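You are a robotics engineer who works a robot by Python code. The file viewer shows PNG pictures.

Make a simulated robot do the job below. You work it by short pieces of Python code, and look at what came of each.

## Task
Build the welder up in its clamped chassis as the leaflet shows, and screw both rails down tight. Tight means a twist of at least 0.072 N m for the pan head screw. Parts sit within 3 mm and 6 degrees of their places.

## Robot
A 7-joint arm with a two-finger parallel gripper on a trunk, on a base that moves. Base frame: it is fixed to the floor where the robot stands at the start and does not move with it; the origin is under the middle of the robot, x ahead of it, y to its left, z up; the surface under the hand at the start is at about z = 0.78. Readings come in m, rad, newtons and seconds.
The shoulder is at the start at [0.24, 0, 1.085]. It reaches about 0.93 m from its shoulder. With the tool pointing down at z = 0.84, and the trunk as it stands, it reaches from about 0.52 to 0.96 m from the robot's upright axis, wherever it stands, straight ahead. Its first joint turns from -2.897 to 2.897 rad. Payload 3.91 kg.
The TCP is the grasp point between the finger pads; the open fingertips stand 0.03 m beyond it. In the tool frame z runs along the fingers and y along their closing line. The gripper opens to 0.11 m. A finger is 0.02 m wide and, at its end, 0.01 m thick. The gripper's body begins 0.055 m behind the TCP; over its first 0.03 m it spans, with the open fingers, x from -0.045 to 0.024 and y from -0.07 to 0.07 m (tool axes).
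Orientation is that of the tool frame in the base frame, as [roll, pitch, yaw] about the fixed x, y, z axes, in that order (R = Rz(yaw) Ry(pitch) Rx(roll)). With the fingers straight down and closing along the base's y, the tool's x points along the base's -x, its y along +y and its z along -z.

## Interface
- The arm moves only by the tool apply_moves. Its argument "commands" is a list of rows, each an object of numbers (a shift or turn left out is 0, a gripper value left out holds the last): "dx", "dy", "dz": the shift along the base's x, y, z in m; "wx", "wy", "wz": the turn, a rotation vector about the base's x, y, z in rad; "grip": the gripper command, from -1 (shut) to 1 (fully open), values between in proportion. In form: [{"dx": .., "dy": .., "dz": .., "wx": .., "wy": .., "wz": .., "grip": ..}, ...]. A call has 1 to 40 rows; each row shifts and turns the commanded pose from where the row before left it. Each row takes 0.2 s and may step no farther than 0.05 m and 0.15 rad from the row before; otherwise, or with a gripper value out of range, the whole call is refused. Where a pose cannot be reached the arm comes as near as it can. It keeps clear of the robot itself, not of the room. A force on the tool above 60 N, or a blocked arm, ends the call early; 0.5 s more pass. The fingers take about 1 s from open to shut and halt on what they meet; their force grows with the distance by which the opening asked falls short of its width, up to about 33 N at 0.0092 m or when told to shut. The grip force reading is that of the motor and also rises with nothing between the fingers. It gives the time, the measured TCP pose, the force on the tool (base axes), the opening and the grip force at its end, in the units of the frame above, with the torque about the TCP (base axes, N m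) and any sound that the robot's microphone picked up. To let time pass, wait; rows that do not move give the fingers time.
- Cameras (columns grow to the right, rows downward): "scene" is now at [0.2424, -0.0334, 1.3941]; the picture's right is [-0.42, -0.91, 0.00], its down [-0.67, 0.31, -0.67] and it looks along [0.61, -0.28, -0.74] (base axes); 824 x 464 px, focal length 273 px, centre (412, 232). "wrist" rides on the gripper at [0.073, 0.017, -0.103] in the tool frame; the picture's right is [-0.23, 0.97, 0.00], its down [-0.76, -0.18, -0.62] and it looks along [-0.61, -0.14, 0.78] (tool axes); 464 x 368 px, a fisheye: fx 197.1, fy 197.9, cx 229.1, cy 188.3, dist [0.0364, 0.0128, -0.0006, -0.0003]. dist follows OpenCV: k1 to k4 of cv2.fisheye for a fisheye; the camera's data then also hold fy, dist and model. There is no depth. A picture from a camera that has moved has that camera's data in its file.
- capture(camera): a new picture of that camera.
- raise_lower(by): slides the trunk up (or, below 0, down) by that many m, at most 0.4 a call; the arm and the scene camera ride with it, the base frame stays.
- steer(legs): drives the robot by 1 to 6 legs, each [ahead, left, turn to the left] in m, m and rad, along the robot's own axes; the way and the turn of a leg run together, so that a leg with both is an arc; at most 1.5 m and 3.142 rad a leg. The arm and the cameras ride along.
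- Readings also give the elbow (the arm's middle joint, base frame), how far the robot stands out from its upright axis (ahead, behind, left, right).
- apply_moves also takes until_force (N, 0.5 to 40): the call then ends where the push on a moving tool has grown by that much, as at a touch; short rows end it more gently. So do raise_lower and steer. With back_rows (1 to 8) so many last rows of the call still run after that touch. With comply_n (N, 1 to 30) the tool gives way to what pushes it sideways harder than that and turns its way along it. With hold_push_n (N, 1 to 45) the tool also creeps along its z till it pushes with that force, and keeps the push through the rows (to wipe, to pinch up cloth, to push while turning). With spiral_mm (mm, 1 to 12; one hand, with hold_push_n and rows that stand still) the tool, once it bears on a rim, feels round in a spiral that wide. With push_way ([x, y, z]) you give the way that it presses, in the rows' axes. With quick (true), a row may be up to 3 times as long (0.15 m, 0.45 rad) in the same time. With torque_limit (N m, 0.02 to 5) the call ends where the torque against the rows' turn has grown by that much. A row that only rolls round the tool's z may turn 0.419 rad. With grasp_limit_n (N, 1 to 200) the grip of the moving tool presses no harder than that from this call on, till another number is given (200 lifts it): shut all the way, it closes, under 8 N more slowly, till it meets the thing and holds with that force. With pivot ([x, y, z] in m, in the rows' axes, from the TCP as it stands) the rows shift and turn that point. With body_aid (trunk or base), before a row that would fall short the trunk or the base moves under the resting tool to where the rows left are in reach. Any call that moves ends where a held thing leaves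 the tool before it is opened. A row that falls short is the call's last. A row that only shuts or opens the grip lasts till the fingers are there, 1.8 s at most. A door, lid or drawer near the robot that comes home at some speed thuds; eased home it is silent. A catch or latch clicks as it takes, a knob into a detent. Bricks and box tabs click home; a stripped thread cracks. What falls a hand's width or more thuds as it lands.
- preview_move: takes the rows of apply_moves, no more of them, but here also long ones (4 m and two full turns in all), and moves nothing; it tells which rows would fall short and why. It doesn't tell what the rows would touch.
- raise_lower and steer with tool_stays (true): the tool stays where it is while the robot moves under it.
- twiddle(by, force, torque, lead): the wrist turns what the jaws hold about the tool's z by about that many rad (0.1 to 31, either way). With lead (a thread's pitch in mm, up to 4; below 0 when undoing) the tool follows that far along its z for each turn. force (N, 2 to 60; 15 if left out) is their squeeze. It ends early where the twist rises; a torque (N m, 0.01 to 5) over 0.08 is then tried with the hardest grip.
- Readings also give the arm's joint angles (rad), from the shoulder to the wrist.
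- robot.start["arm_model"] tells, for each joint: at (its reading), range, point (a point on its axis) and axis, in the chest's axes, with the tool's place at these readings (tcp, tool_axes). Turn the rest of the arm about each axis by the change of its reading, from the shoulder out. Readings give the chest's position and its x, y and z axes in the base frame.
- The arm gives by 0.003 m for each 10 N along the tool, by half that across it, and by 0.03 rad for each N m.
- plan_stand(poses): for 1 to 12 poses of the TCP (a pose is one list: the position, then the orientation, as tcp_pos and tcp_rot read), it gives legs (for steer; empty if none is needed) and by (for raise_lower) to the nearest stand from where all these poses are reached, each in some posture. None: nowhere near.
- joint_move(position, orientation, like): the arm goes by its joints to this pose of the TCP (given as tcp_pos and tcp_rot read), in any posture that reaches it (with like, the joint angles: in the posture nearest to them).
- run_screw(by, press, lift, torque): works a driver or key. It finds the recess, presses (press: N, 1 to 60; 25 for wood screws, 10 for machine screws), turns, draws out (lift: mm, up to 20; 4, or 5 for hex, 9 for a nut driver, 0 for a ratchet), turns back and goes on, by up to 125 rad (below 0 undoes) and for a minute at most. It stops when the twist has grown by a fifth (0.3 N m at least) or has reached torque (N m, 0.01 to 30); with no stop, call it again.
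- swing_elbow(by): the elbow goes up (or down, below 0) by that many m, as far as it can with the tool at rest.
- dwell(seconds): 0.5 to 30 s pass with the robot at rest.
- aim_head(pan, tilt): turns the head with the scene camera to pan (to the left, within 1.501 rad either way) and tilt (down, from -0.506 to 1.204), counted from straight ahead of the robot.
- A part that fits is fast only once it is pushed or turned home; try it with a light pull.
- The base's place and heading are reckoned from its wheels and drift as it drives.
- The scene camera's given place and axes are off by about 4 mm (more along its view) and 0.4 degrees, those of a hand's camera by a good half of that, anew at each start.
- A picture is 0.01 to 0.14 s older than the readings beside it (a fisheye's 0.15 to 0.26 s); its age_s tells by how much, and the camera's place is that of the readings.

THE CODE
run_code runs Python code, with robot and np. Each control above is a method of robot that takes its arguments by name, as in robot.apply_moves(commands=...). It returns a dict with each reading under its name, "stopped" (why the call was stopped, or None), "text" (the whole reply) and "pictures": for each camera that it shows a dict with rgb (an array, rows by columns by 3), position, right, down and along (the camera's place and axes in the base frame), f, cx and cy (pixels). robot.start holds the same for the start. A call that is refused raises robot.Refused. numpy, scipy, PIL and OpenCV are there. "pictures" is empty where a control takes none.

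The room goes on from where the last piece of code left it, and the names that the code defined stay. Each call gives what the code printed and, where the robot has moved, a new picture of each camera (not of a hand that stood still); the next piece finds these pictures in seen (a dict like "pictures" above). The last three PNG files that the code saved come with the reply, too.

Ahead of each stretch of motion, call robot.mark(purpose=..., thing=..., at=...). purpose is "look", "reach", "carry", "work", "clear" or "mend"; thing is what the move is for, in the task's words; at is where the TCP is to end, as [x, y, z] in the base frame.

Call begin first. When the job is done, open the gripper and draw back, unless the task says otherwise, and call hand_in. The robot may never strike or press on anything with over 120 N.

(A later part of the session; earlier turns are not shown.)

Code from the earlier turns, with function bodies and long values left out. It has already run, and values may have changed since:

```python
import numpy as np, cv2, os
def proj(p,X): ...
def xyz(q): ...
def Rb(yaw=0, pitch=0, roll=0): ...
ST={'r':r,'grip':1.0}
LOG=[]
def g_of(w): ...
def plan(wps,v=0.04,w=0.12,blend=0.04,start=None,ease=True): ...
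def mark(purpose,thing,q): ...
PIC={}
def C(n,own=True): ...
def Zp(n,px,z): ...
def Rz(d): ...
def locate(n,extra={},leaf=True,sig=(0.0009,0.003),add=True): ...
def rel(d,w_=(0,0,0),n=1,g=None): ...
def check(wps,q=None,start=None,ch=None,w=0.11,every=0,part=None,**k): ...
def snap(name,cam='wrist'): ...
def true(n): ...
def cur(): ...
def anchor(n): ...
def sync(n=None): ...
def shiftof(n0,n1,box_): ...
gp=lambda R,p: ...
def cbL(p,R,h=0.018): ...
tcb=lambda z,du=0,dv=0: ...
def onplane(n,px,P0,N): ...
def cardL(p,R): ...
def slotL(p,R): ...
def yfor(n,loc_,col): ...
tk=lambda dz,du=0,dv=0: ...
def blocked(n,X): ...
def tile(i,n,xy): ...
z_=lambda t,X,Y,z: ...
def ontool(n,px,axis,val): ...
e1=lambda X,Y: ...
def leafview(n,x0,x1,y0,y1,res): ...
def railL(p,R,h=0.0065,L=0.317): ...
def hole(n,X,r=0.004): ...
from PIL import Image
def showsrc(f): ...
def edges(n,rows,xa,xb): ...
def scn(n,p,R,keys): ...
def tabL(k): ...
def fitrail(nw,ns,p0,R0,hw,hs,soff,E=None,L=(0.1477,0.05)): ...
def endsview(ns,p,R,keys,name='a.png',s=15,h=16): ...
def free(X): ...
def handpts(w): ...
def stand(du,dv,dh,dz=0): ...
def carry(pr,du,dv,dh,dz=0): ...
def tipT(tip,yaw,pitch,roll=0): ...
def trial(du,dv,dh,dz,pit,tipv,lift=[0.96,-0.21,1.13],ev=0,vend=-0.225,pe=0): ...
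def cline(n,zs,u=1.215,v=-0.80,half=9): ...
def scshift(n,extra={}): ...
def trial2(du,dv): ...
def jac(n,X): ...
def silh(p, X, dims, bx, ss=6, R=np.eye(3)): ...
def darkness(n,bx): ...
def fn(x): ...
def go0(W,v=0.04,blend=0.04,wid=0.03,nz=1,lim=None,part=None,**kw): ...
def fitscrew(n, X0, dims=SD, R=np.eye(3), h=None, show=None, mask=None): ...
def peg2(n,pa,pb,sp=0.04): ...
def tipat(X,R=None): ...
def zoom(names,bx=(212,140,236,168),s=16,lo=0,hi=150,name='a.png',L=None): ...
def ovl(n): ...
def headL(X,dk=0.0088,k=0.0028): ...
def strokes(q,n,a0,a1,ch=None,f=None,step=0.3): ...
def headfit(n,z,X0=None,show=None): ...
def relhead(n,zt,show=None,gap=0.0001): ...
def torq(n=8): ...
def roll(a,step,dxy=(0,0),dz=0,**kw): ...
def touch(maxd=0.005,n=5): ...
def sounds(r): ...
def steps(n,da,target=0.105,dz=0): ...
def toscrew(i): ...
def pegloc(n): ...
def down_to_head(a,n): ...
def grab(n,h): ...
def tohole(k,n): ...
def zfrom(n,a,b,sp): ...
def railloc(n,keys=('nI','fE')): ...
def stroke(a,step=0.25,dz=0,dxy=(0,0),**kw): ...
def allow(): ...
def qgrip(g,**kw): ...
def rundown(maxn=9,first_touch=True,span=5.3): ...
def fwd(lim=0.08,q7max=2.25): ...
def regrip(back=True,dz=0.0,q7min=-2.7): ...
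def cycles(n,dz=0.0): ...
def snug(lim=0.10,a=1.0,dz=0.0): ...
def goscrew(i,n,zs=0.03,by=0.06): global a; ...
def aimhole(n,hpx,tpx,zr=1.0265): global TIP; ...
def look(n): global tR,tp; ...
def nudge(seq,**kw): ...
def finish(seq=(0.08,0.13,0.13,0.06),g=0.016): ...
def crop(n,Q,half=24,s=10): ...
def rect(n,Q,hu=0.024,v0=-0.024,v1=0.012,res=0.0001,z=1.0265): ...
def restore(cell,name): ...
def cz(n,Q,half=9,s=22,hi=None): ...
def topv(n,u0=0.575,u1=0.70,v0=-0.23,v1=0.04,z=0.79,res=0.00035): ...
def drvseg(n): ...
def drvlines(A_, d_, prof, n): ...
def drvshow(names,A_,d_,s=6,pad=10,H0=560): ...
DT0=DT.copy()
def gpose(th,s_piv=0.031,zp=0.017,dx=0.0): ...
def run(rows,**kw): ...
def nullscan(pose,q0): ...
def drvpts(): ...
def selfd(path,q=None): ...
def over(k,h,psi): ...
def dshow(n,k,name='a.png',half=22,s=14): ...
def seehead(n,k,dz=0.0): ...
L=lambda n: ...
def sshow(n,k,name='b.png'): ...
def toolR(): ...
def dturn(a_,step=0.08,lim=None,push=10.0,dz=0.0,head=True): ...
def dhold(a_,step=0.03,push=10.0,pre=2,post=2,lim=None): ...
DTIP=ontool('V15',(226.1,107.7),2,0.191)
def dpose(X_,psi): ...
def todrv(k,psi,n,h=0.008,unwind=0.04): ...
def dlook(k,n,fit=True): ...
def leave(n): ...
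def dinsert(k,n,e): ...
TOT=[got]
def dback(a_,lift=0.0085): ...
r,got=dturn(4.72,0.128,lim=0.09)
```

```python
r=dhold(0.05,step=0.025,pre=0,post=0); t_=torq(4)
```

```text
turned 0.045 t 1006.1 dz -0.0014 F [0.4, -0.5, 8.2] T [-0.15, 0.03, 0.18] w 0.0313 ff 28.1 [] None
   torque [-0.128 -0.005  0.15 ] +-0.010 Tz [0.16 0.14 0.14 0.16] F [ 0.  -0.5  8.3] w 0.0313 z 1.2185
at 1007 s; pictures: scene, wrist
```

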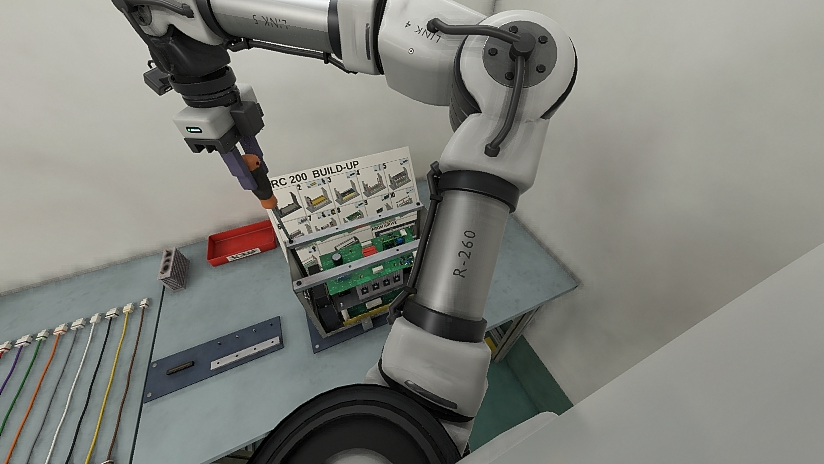

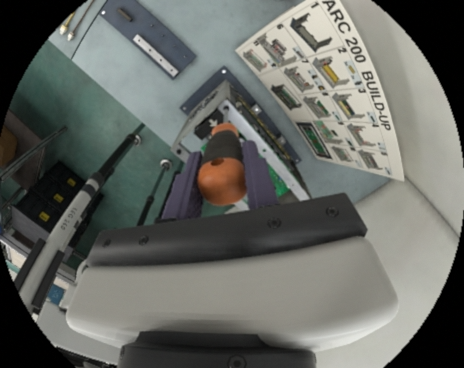

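```python
leave('V30'); ST['cmd']=(ST['cmd'][0]-[0,0,0.001],ST['cmd'][1]); tp,tR=ST['cmd']
R_u=Rz(np.degrees(0.04))@tR; p_u=tp+tR@DTIP-R_u@DTIP+[0,0,0.005]
r1,p1=plan([(p_u,R_u)],0.01,0.1,0.002,start=ST['cmd'],ease=False)
R_f=Rb(90,-(90-27)); P_f=np.array([0.630,-0.019,0.8048])
P_t=np.array([0.630,-0.036,0.78+0.007-(R_f@DTIP)[2]]); print(P_t,P_t+R_f@DTIP)
W=[(p_u+[0,0,0.03],R_u),(np.array([0.75,-0.02,1.262]),Rb(-45)),(np.array([0.65,0.03,1.22]),Rb(25,-3)),(np.array([0.63,0.02,1.04]),Rb(80,-38)),(P_t+[0,0.012,0.035],R_f),(P_t,R_f)]
check(W,start=p1[-1],w=0.032,part=drvpts(),every=3,blend=0.06,v=0.036)
r2,p2=plan(W,0.036,0.135,0.06,start=p1[-1]); rows=r1+r2; print(len(rows),selfd(p2)); print(robot.preview_move(commands=rows[:40])['text'])
```

```text
V30 leaf 89 rms 0.13 {}
   tool [ 0.8376 -0.0848  1.2186] [-119.11   -0.03    0.78] corr mm [-0.7  0.6  0.2] deg [-0.26 -0.07 -0.14] 
[ 0.63   -0.036   0.8775] [ 0.631  -0.2042  0.787 ]
0 [ 0.8374 -0.0847  1.2343] [ 0.91  2.11 -1.28  1.7  -1.    1.75 -0.16] el [ 0.605 -0.35   1.356] err 0.0000 {'part': 0.008}
3 [ 0.8264 -0.0766  1.2486] [ 0.86  2.01 -1.16  1.71 -1.06  1.87 -0.35] el [ 0.625 -0.351  1.329] err 0.0000 {'part': 0.028}
6 [ 0.7934 -0.0521  1.2561] [ 0.84  2.   -1.09  1.78 -1.03  1.9  -0.58] el [ 0.631 -0.347  1.327] err 0.0000 {}
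9 [ 0.768  -0.0341  1.2578] [ 0.81  1.99 -1.05  1.84 -1.    1.91 -0.83] el [ 0.637 -0.342  1.325] err 0.0000 {}
12 [ 0.7415 -0.0174  1.2546] [ 0.79  1.98 -1.02  1.9  -0.97  1.91 -1.09] el [ 0.642 -0.337  1.323] err 0.0000 {}
15 [ 0.7139 -0.002   1.2466] [ 0.76  1.96 -0.99  1.97 -0.93  1.9  -1.34] el [ 0.65  -0.331  1.318] err 0.0000 {}
18 [0.6839 0.013  1.2332] [ 0.72  1.94 -0.98  2.05 -0.9   1.88 -1.58] el [ 0.659 -0.323  1.313] err 0.0000 {}
21 [0.6588 0.0238 1.2087] [ 0.68  1.91 -0.99  2.14 -0.91  1.85 -1.83] el [ 0.67  -0.316  1.3  ] err 0.0000 {}
24 [0.6451 0.0271 1.1721] [ 0.6   1.91 -1.12  2.16 -0.88  1.88 -2.07] el [ 0.685 -0.293  1.298] err 0.0000 {}
27 [0.6388 0.0244 1.1188] [ 0.51  1.92 -1.31  2.19 -0.91  1.9  -2.32] el [ 0.701 -0.262  1.293] err 0.0000 {}
30 [0.6324 0.018  1.0521] [ 0.38  1.91 -1.56  2.22 -1.    1.9  -2.56] el [ 0.719 -0.223  1.282] err 0.0000 {}
33 [ 0.63   -0.0002  0.9816] [ 0.19  1.9  -1.9   2.21 -1.1   1.9  -2.68] el [ 0.734 -0.16   1.268] err 0.0000 {}
36 [ 0.63   -0.0314  0.8909] [-0.03  1.82 -2.28  2.12 -1.22  1.83 -2.72] el [ 0.742 -0.091  1.228] err 0.0000 {'part': 0.022}
37 [ 0.63   -0.036   0.8775] [-0.04  1.81 -2.32  2.11 -1.24  1.8  -2.72] el [ 0.743 -0.086  1.223] err 0.0000 {'part': 0.009}
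rows 38 min {'up': 0.135, 'fore': 0.091, 'wrist': 0.147, 'fing': 0.059, 'body': 0.084, 'cam': 0.113, 'part': 0.008} maxerr 0.0000 qend [-0.04  1.81 -2.32  2.11 -1.24  1.8  -2.72] el [ 0.743 -0.086  1.223]
35 0.115
every row is in reach
at 1007 s; pictures: scene, wrist
```

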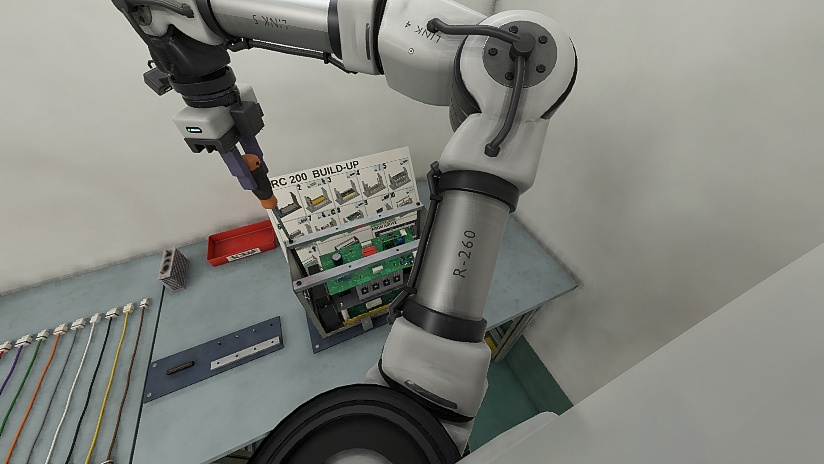

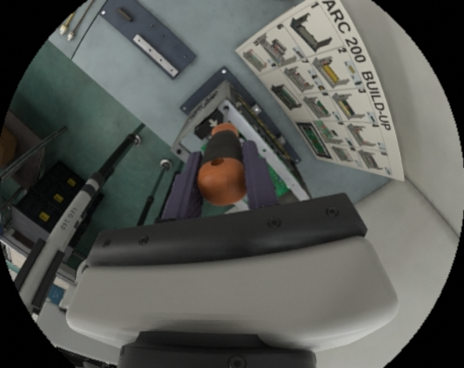

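```python
mark("carry","screwdriver",P_f)
r=run(rows+[dict(dx=0.0)]*2); ST['cmd']=None if r['stopped'] else p2[-1]
sync('V31'); snap('V31s','scene')
try: locate('V31',add=False)
except Exception as e: print(e)
tp,tR=true('V31'); print('tip',tp+tR@DTIP,'px',proj(C('V31'),xyz(tp+tR@DTIP)))
Image.fromarray(zoom(['V31'],hi=None,bx=(190,85,265,215),s=6)).save('a.png')
```

```text
t 1014.7 tcp [ 0.629  -0.037   0.8757] ypr [ 89.61 -63.03  -0.61] F [ 0.4  0.2 -0.7] T [0.06 0.02 0.02] w 0.0313 ff 28.7 stop None
   q [0.0, 1.766, -2.278, 2.119, -1.267, 1.857, -2.695] elbow [ 0.7468 -0.1029  1.2058] trunk [-0.678, 0.005]
   >> mean force: [0.31, -0.74, -1.27]
   >> joints allow a turn about the tool's z of: [5.76, -0.349]
   >> stops so far: 1
V31 leaf 6 rms 0.12 {}
   tool [ 0.6299 -0.0362  0.8765] [ 89.77 -62.91  -0.41] corr mm [-1.6  2.3 -1.4] deg [ 0.    0.04 -0.13] ('true-aim mm', array([-0.1, -0.2, -1.1]), array([ 0.09, -0.19,  0.13]))
tip [ 0.6316 -0.2043  0.7857] px [226.1091 107.7283]
at 1015 s; pictures: scene, wrist, a.png
```

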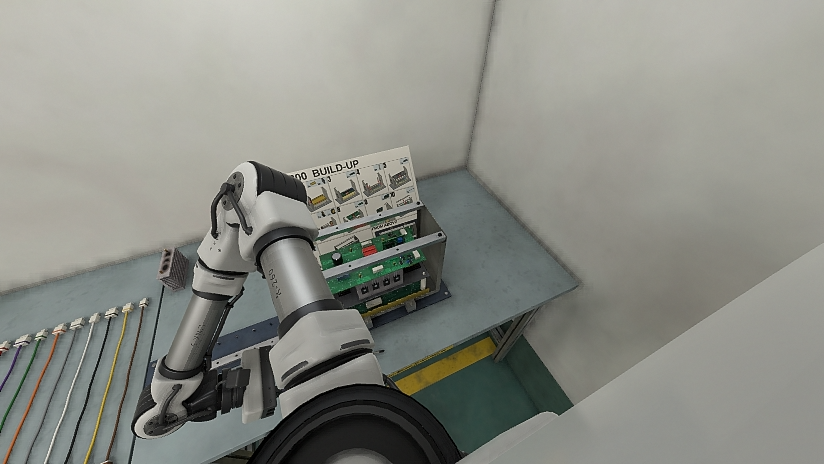

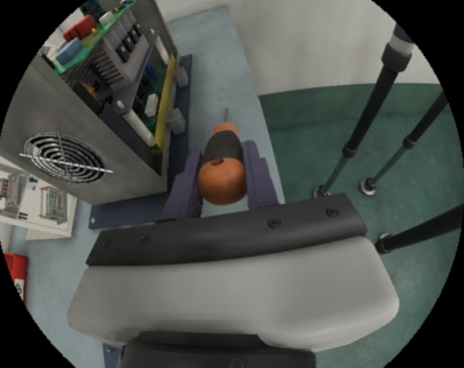

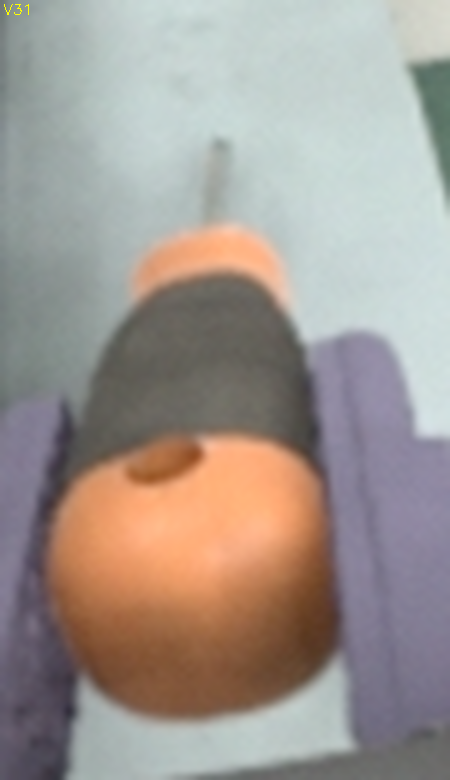

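```python
anchor('V31'); tp,tR=ST['cmd']; L0=0.174; a0=np.radians(27)
W=[(tp+[0,0,-0.005],tR)]+[(tp+[0,L0*(np.cos(np.radians(a_))-np.cos(a0)),-0.005-L0*(np.sin(a0)-np.sin(np.radians(a_)))],tR) for a_ in (22,17,12,8)]
rows,path=plan(W,0.011,0.1,0.005,start=ST['cmd']); r=run(rows); ST['cmd']=path[-1]
if not r['stopped']:
    dz_=0.8030-path[-1][0][2]; print(dz_)
    r=run(rel([0,0.0012,dz_],n=5)+rel([0,0,0]),until_force=4.5); ST['cmd']=None
sync('V32')
try: locate('V32',add=False)
except Exception as e: print(e)
tp,tR=true('V32'); print(tp)
Image.fromarray(zoom(['V8','V32'],hi=None,bx=(170,50,290,225),s=5)).save('a.png')
```

```text
t 1016.8 tcp [ 0.6281 -0.0198  0.8182] ypr [ 89.84 -63.88  -0.55] F [ 0.5 -0.2  2. ] T [-0.4  -0.03  0.09] w 0.0313 ff 28.3 stop None
   q [-0.086, 1.63, -2.347, 1.972, -1.332, 1.838, -2.697] elbow [ 0.7469 -0.074   1.1571] trunk [-0.678, 0.005]
   >> joints allow a turn about the tool's z of: [5.76, -0.349]
   >> stops so far: 1
-0.013697428362693276
t 1018.2 tcp [ 0.6288 -0.0192  0.8041] ypr [ 89.72 -63.88  -0.44] F [0.5 2.  3.5] T [-0.47 -0.02  0.07] w 0.0313 ff 28.5 stop None
   q [-0.098, 1.6, -2.365, 1.939, -1.347, 1.829, -2.702] elbow [ 0.7444 -0.0669  1.1425] trunk [-0.678, 0.005]
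   >> joints allow a turn about the tool's z of: [5.76, -0.175]
   >> stops so far: 1
V32 leaf 1 rms 0.08 {}
   tool [ 0.6291 -0.0177  0.8032] [ 90.14 -63.68  -0.29] corr mm [-1.5  3.1 -2.1] deg [ 0.1   0.14 -0.01] 
[ 0.6291 -0.0177  0.8032]
at 1018 s; pictures: scene, wrist, a.png
```

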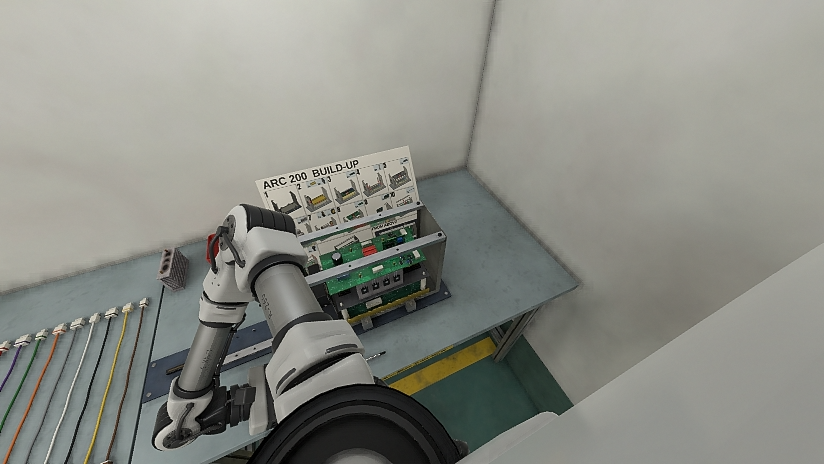

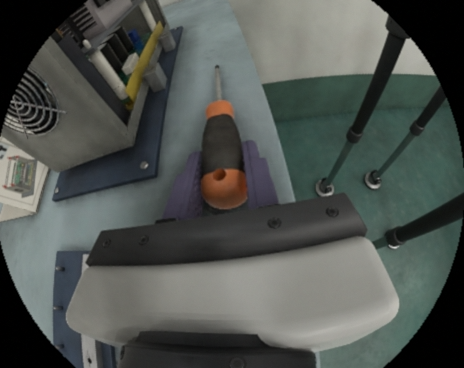

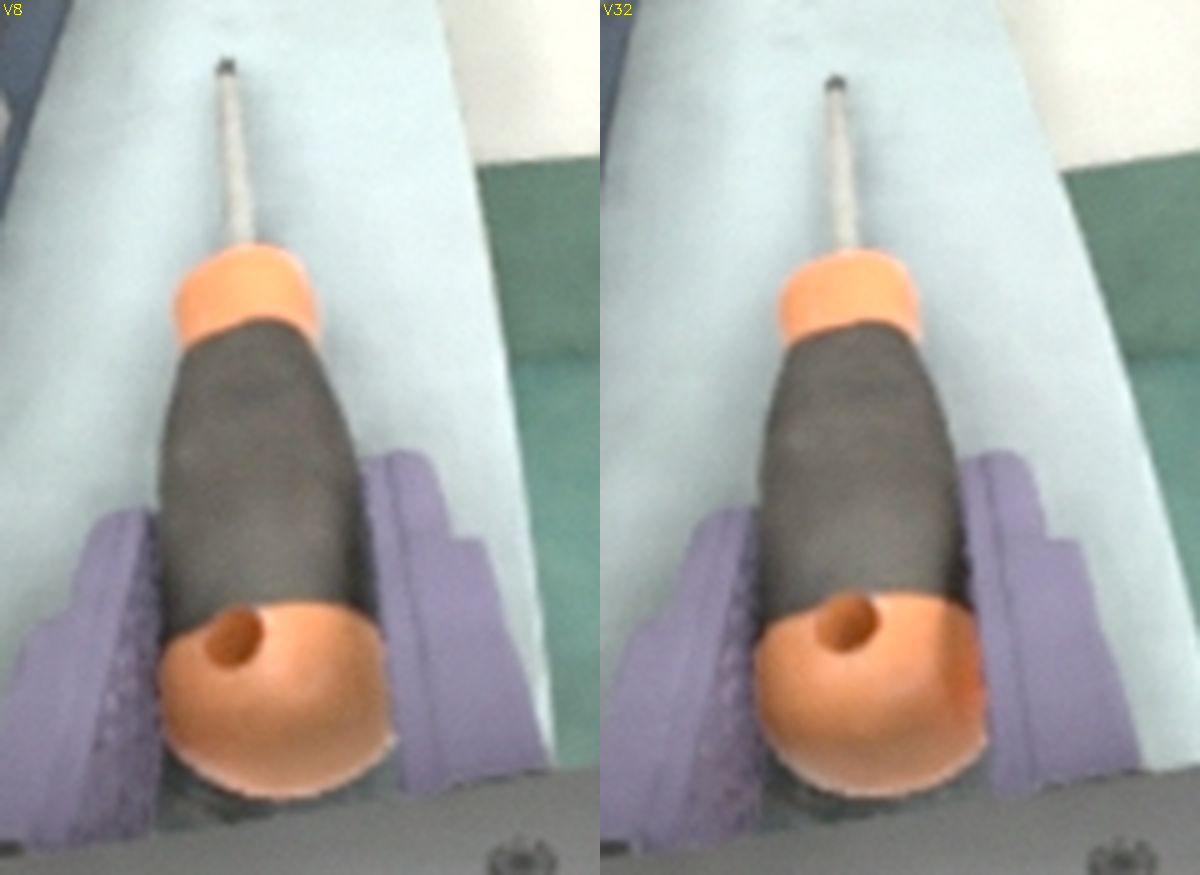

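```python
mark("clear","screwdriver",[0.63,0.12,1.02])
r=run([dict(grip=g_of(0.038),dz=0.0005),dict(grip=g_of(0.038),dz=0.0005),dict(grip=g_of(0.038)),dict(grip=g_of(0.052)),dict(dx=0.0),dict(dx=0.0)])
sync('V33')
try: locate('V33',add=False)
except Exception as e: print(e)
Image.fromarray(zoom(['V32','V33'],hi=None,bx=(170,50,290,225),s=5)).save('a.png')
```

```text
t 1020.6 tcp [ 0.6295 -0.0179  0.8029] ypr [ 90.24 -63.25   0.03] F [ 0.3  0.1 -0.2] T [-0.    0.03  0.04] w 0.0521 ff 0.0 stop None
   q [-0.093, 1.6, -2.36, 1.943, -1.353, 1.822, -2.707] elbow [ 0.7462 -0.071   1.1452] trunk [-0.676, 0.007]
   >> mean force: [0.01, -0.25, -0.03]
   >> joints allow a turn about the tool's z of: [5.76, -0.175]
   >> stops so far: 1
V33 leaf 1 rms 0.11 {}
   tool [ 0.6303 -0.0168  0.8018] [ 90.52 -63.1    0.19] corr mm [-1.8  3.1 -2.5] deg [ 0.13  0.22 -0.03]
at 1021 s; pictures: scene, wrist, a.png
```

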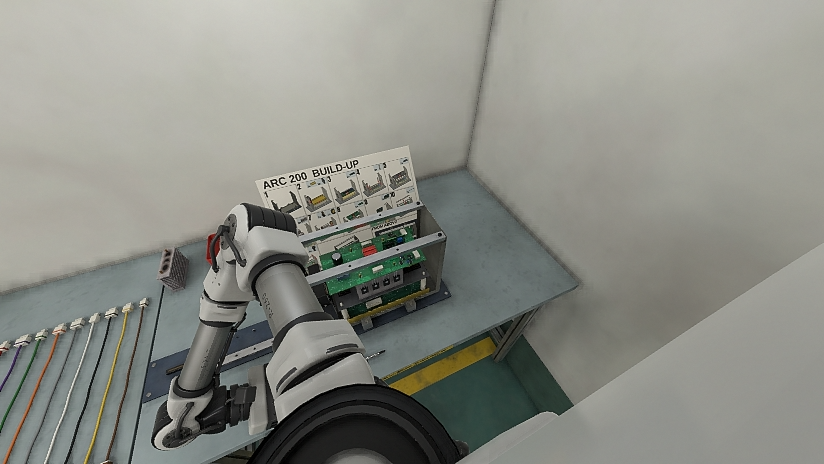

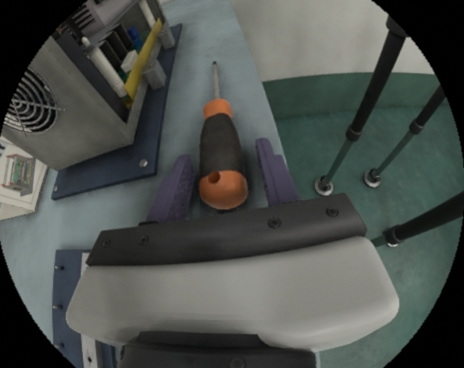

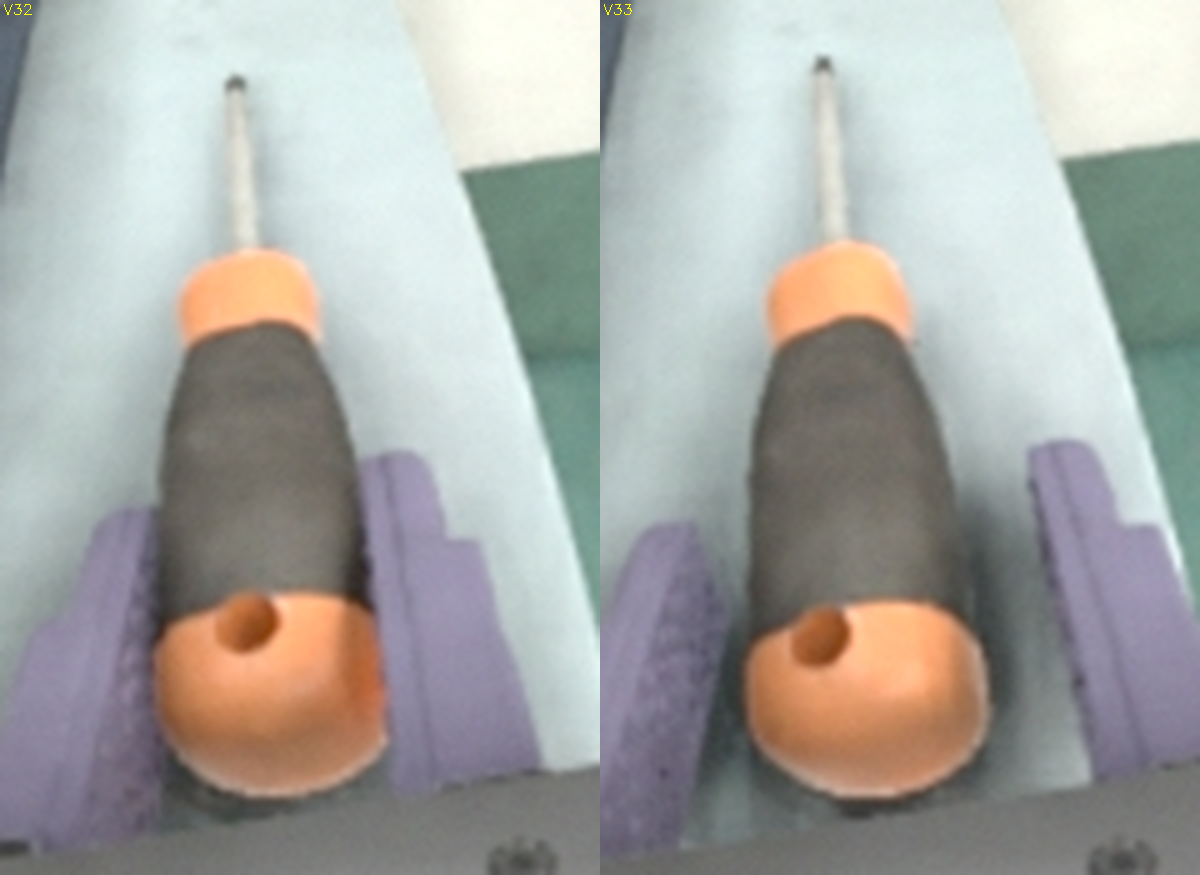

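```python
anchor('V33'); ST['grip']=g_of(0.052); tp,tR=ST['cmd']
W=[(tp+[0,0.022,0.055],tR,g_of(0.056)),(np.array([0.635,0.075,1.0]),Rb(80,-45),g_of(0.08))]
mark("clear","screwdriver",W[-1][0])
r=go0(W,wid=0.06,blend=0.04,nz=2,lim=dict(fing=0.0))
sync('V34'); snap('V34s','scene')
try: locate('V34',add=False)
except Exception as e: print(e)
Image.fromarray(np.hstack([zoom(['V34s'],hi=None,bx=(250,140,470,410),s=3),cv2.resize(zoom(['V24'],hi=None,bx=(45,0,270,125),s=5),None,fx=810/625*0.75,fy=810/625*0.75)[:810].copy() if False else np.zeros((810,2,3),np.uint8)])).save('a.png')
Image.fromarray(zoom(['V28'],hi=None,bx=(45,5,270,135),s=6)).save('b.png')
```

```text
rows 8 min {'up': 0.068, 'fore': 0.061, 'wrist': 0.084, 'fing': 0.007, 'body': 0.014, 'cam': 0.106} maxerr 0.0000 qend [ 0.02  1.99 -1.91  2.01 -0.96  1.82 -2.71] el [ 0.724 -0.104  1.298]
t 1023.0 tcp [0.6337 0.0716 1.0005] ypr [ 79.29 -45.21  -0.72] F [0.4 0.1 0.8] T [ 0.   -0.02  0.  ] w 0.083 ff 0.1 stop None
   q [0.054, 1.948, -1.862, 2.026, -0.984, 1.868, -2.67] elbow [ 0.731  -0.1115  1.286 ] trunk [-0.676, 0.007]
   >> mean force: [-0.17, -0.22, 0.33]
   >> joints allow a turn about the tool's z of: [5.76, -0.349]
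   >> stops so far: 1
V34 leaf 35 rms 0.12 {}
   tool [0.635  0.0744 1.0006] [ 79.22 -44.94  -0.84] corr mm [-1.   3.1 -0.9] deg [ 0.17 -0.06 -0.1 ] ('true-aim mm', array([-0. , -0.6,  0.6]), array([-0.05, -0.6 , -0.18]))
at 1023 s; pictures: scene, wrist, a.png, b.png
```

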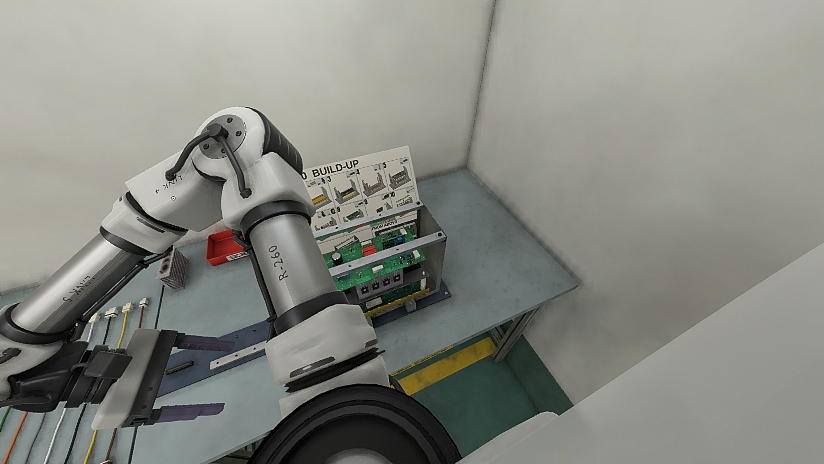

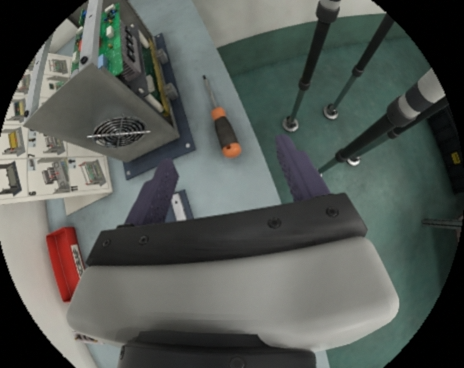

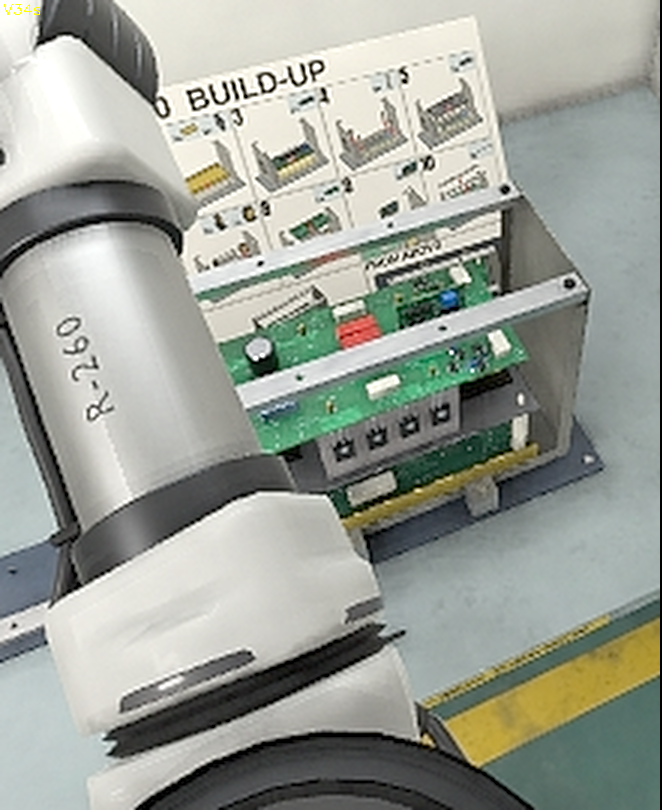

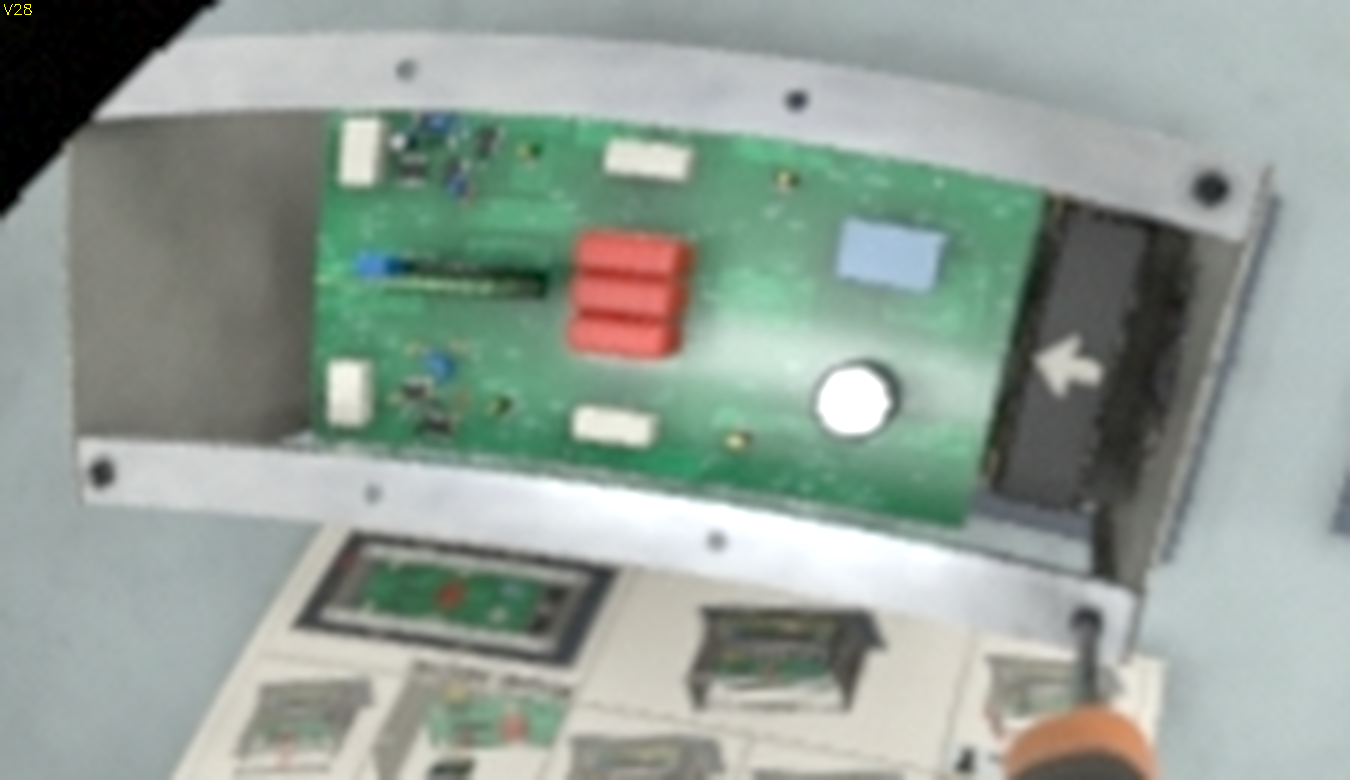

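```python
print('driver tip',Zp('V34',(203.7,75.5),0.787),'was',DT0)
Image.fromarray(drvshow(['V34'],np.array([0.6315,0.001,0.7968]),np.array([0,-0.9989,-0.0476]),H0=500)).save('c.png')
Image.fromarray(np.rot90(zoom(['N4'],hi=None,bx=(250,45,455,255),s=5),1).copy()).save('a.png')
Image.fromarray(np.vstack([PIC['M4s']['rgb'],PIC['V24s']['rgb']])).save('b.png')
print([ (l['time'],sounds(l)) for l in LOG if l.get('time',0)>800 and sounds(l)])
```

```text
driver tip [ 0.631  -0.1989  0.787 ] was [ 0.6245 -0.205   0.787 ]
[]
at 1023 s; pictures: c.png, a.png, b.png
```

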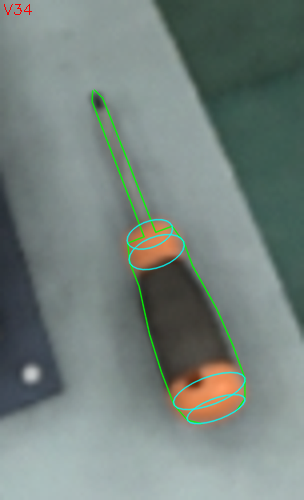

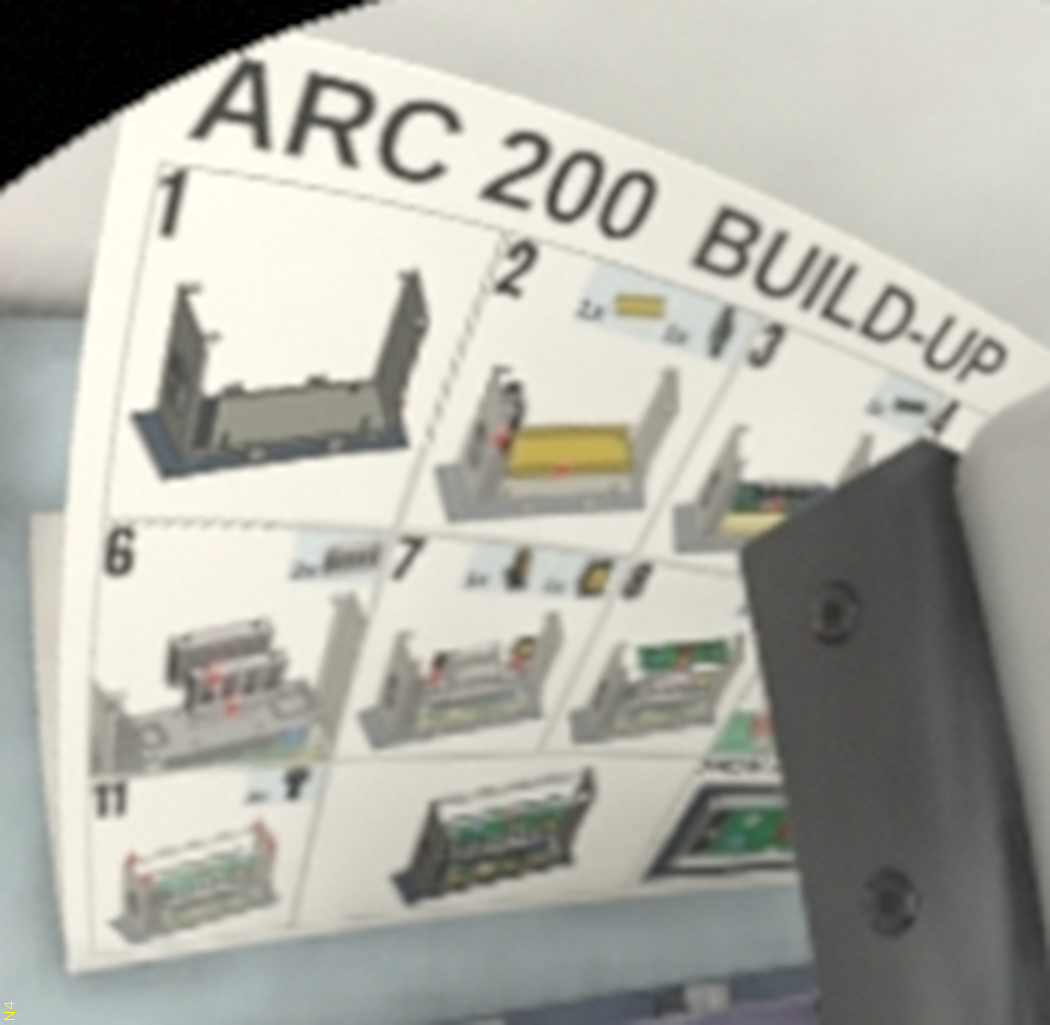

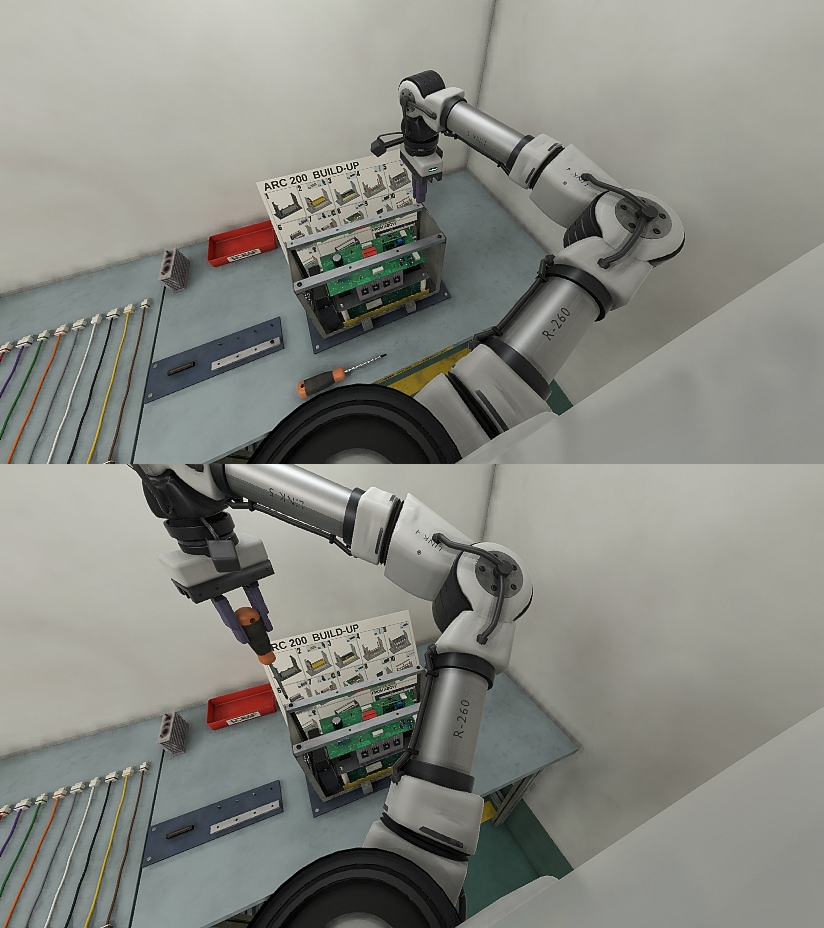

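Request:
hand_in()

```text
Handed in.
```

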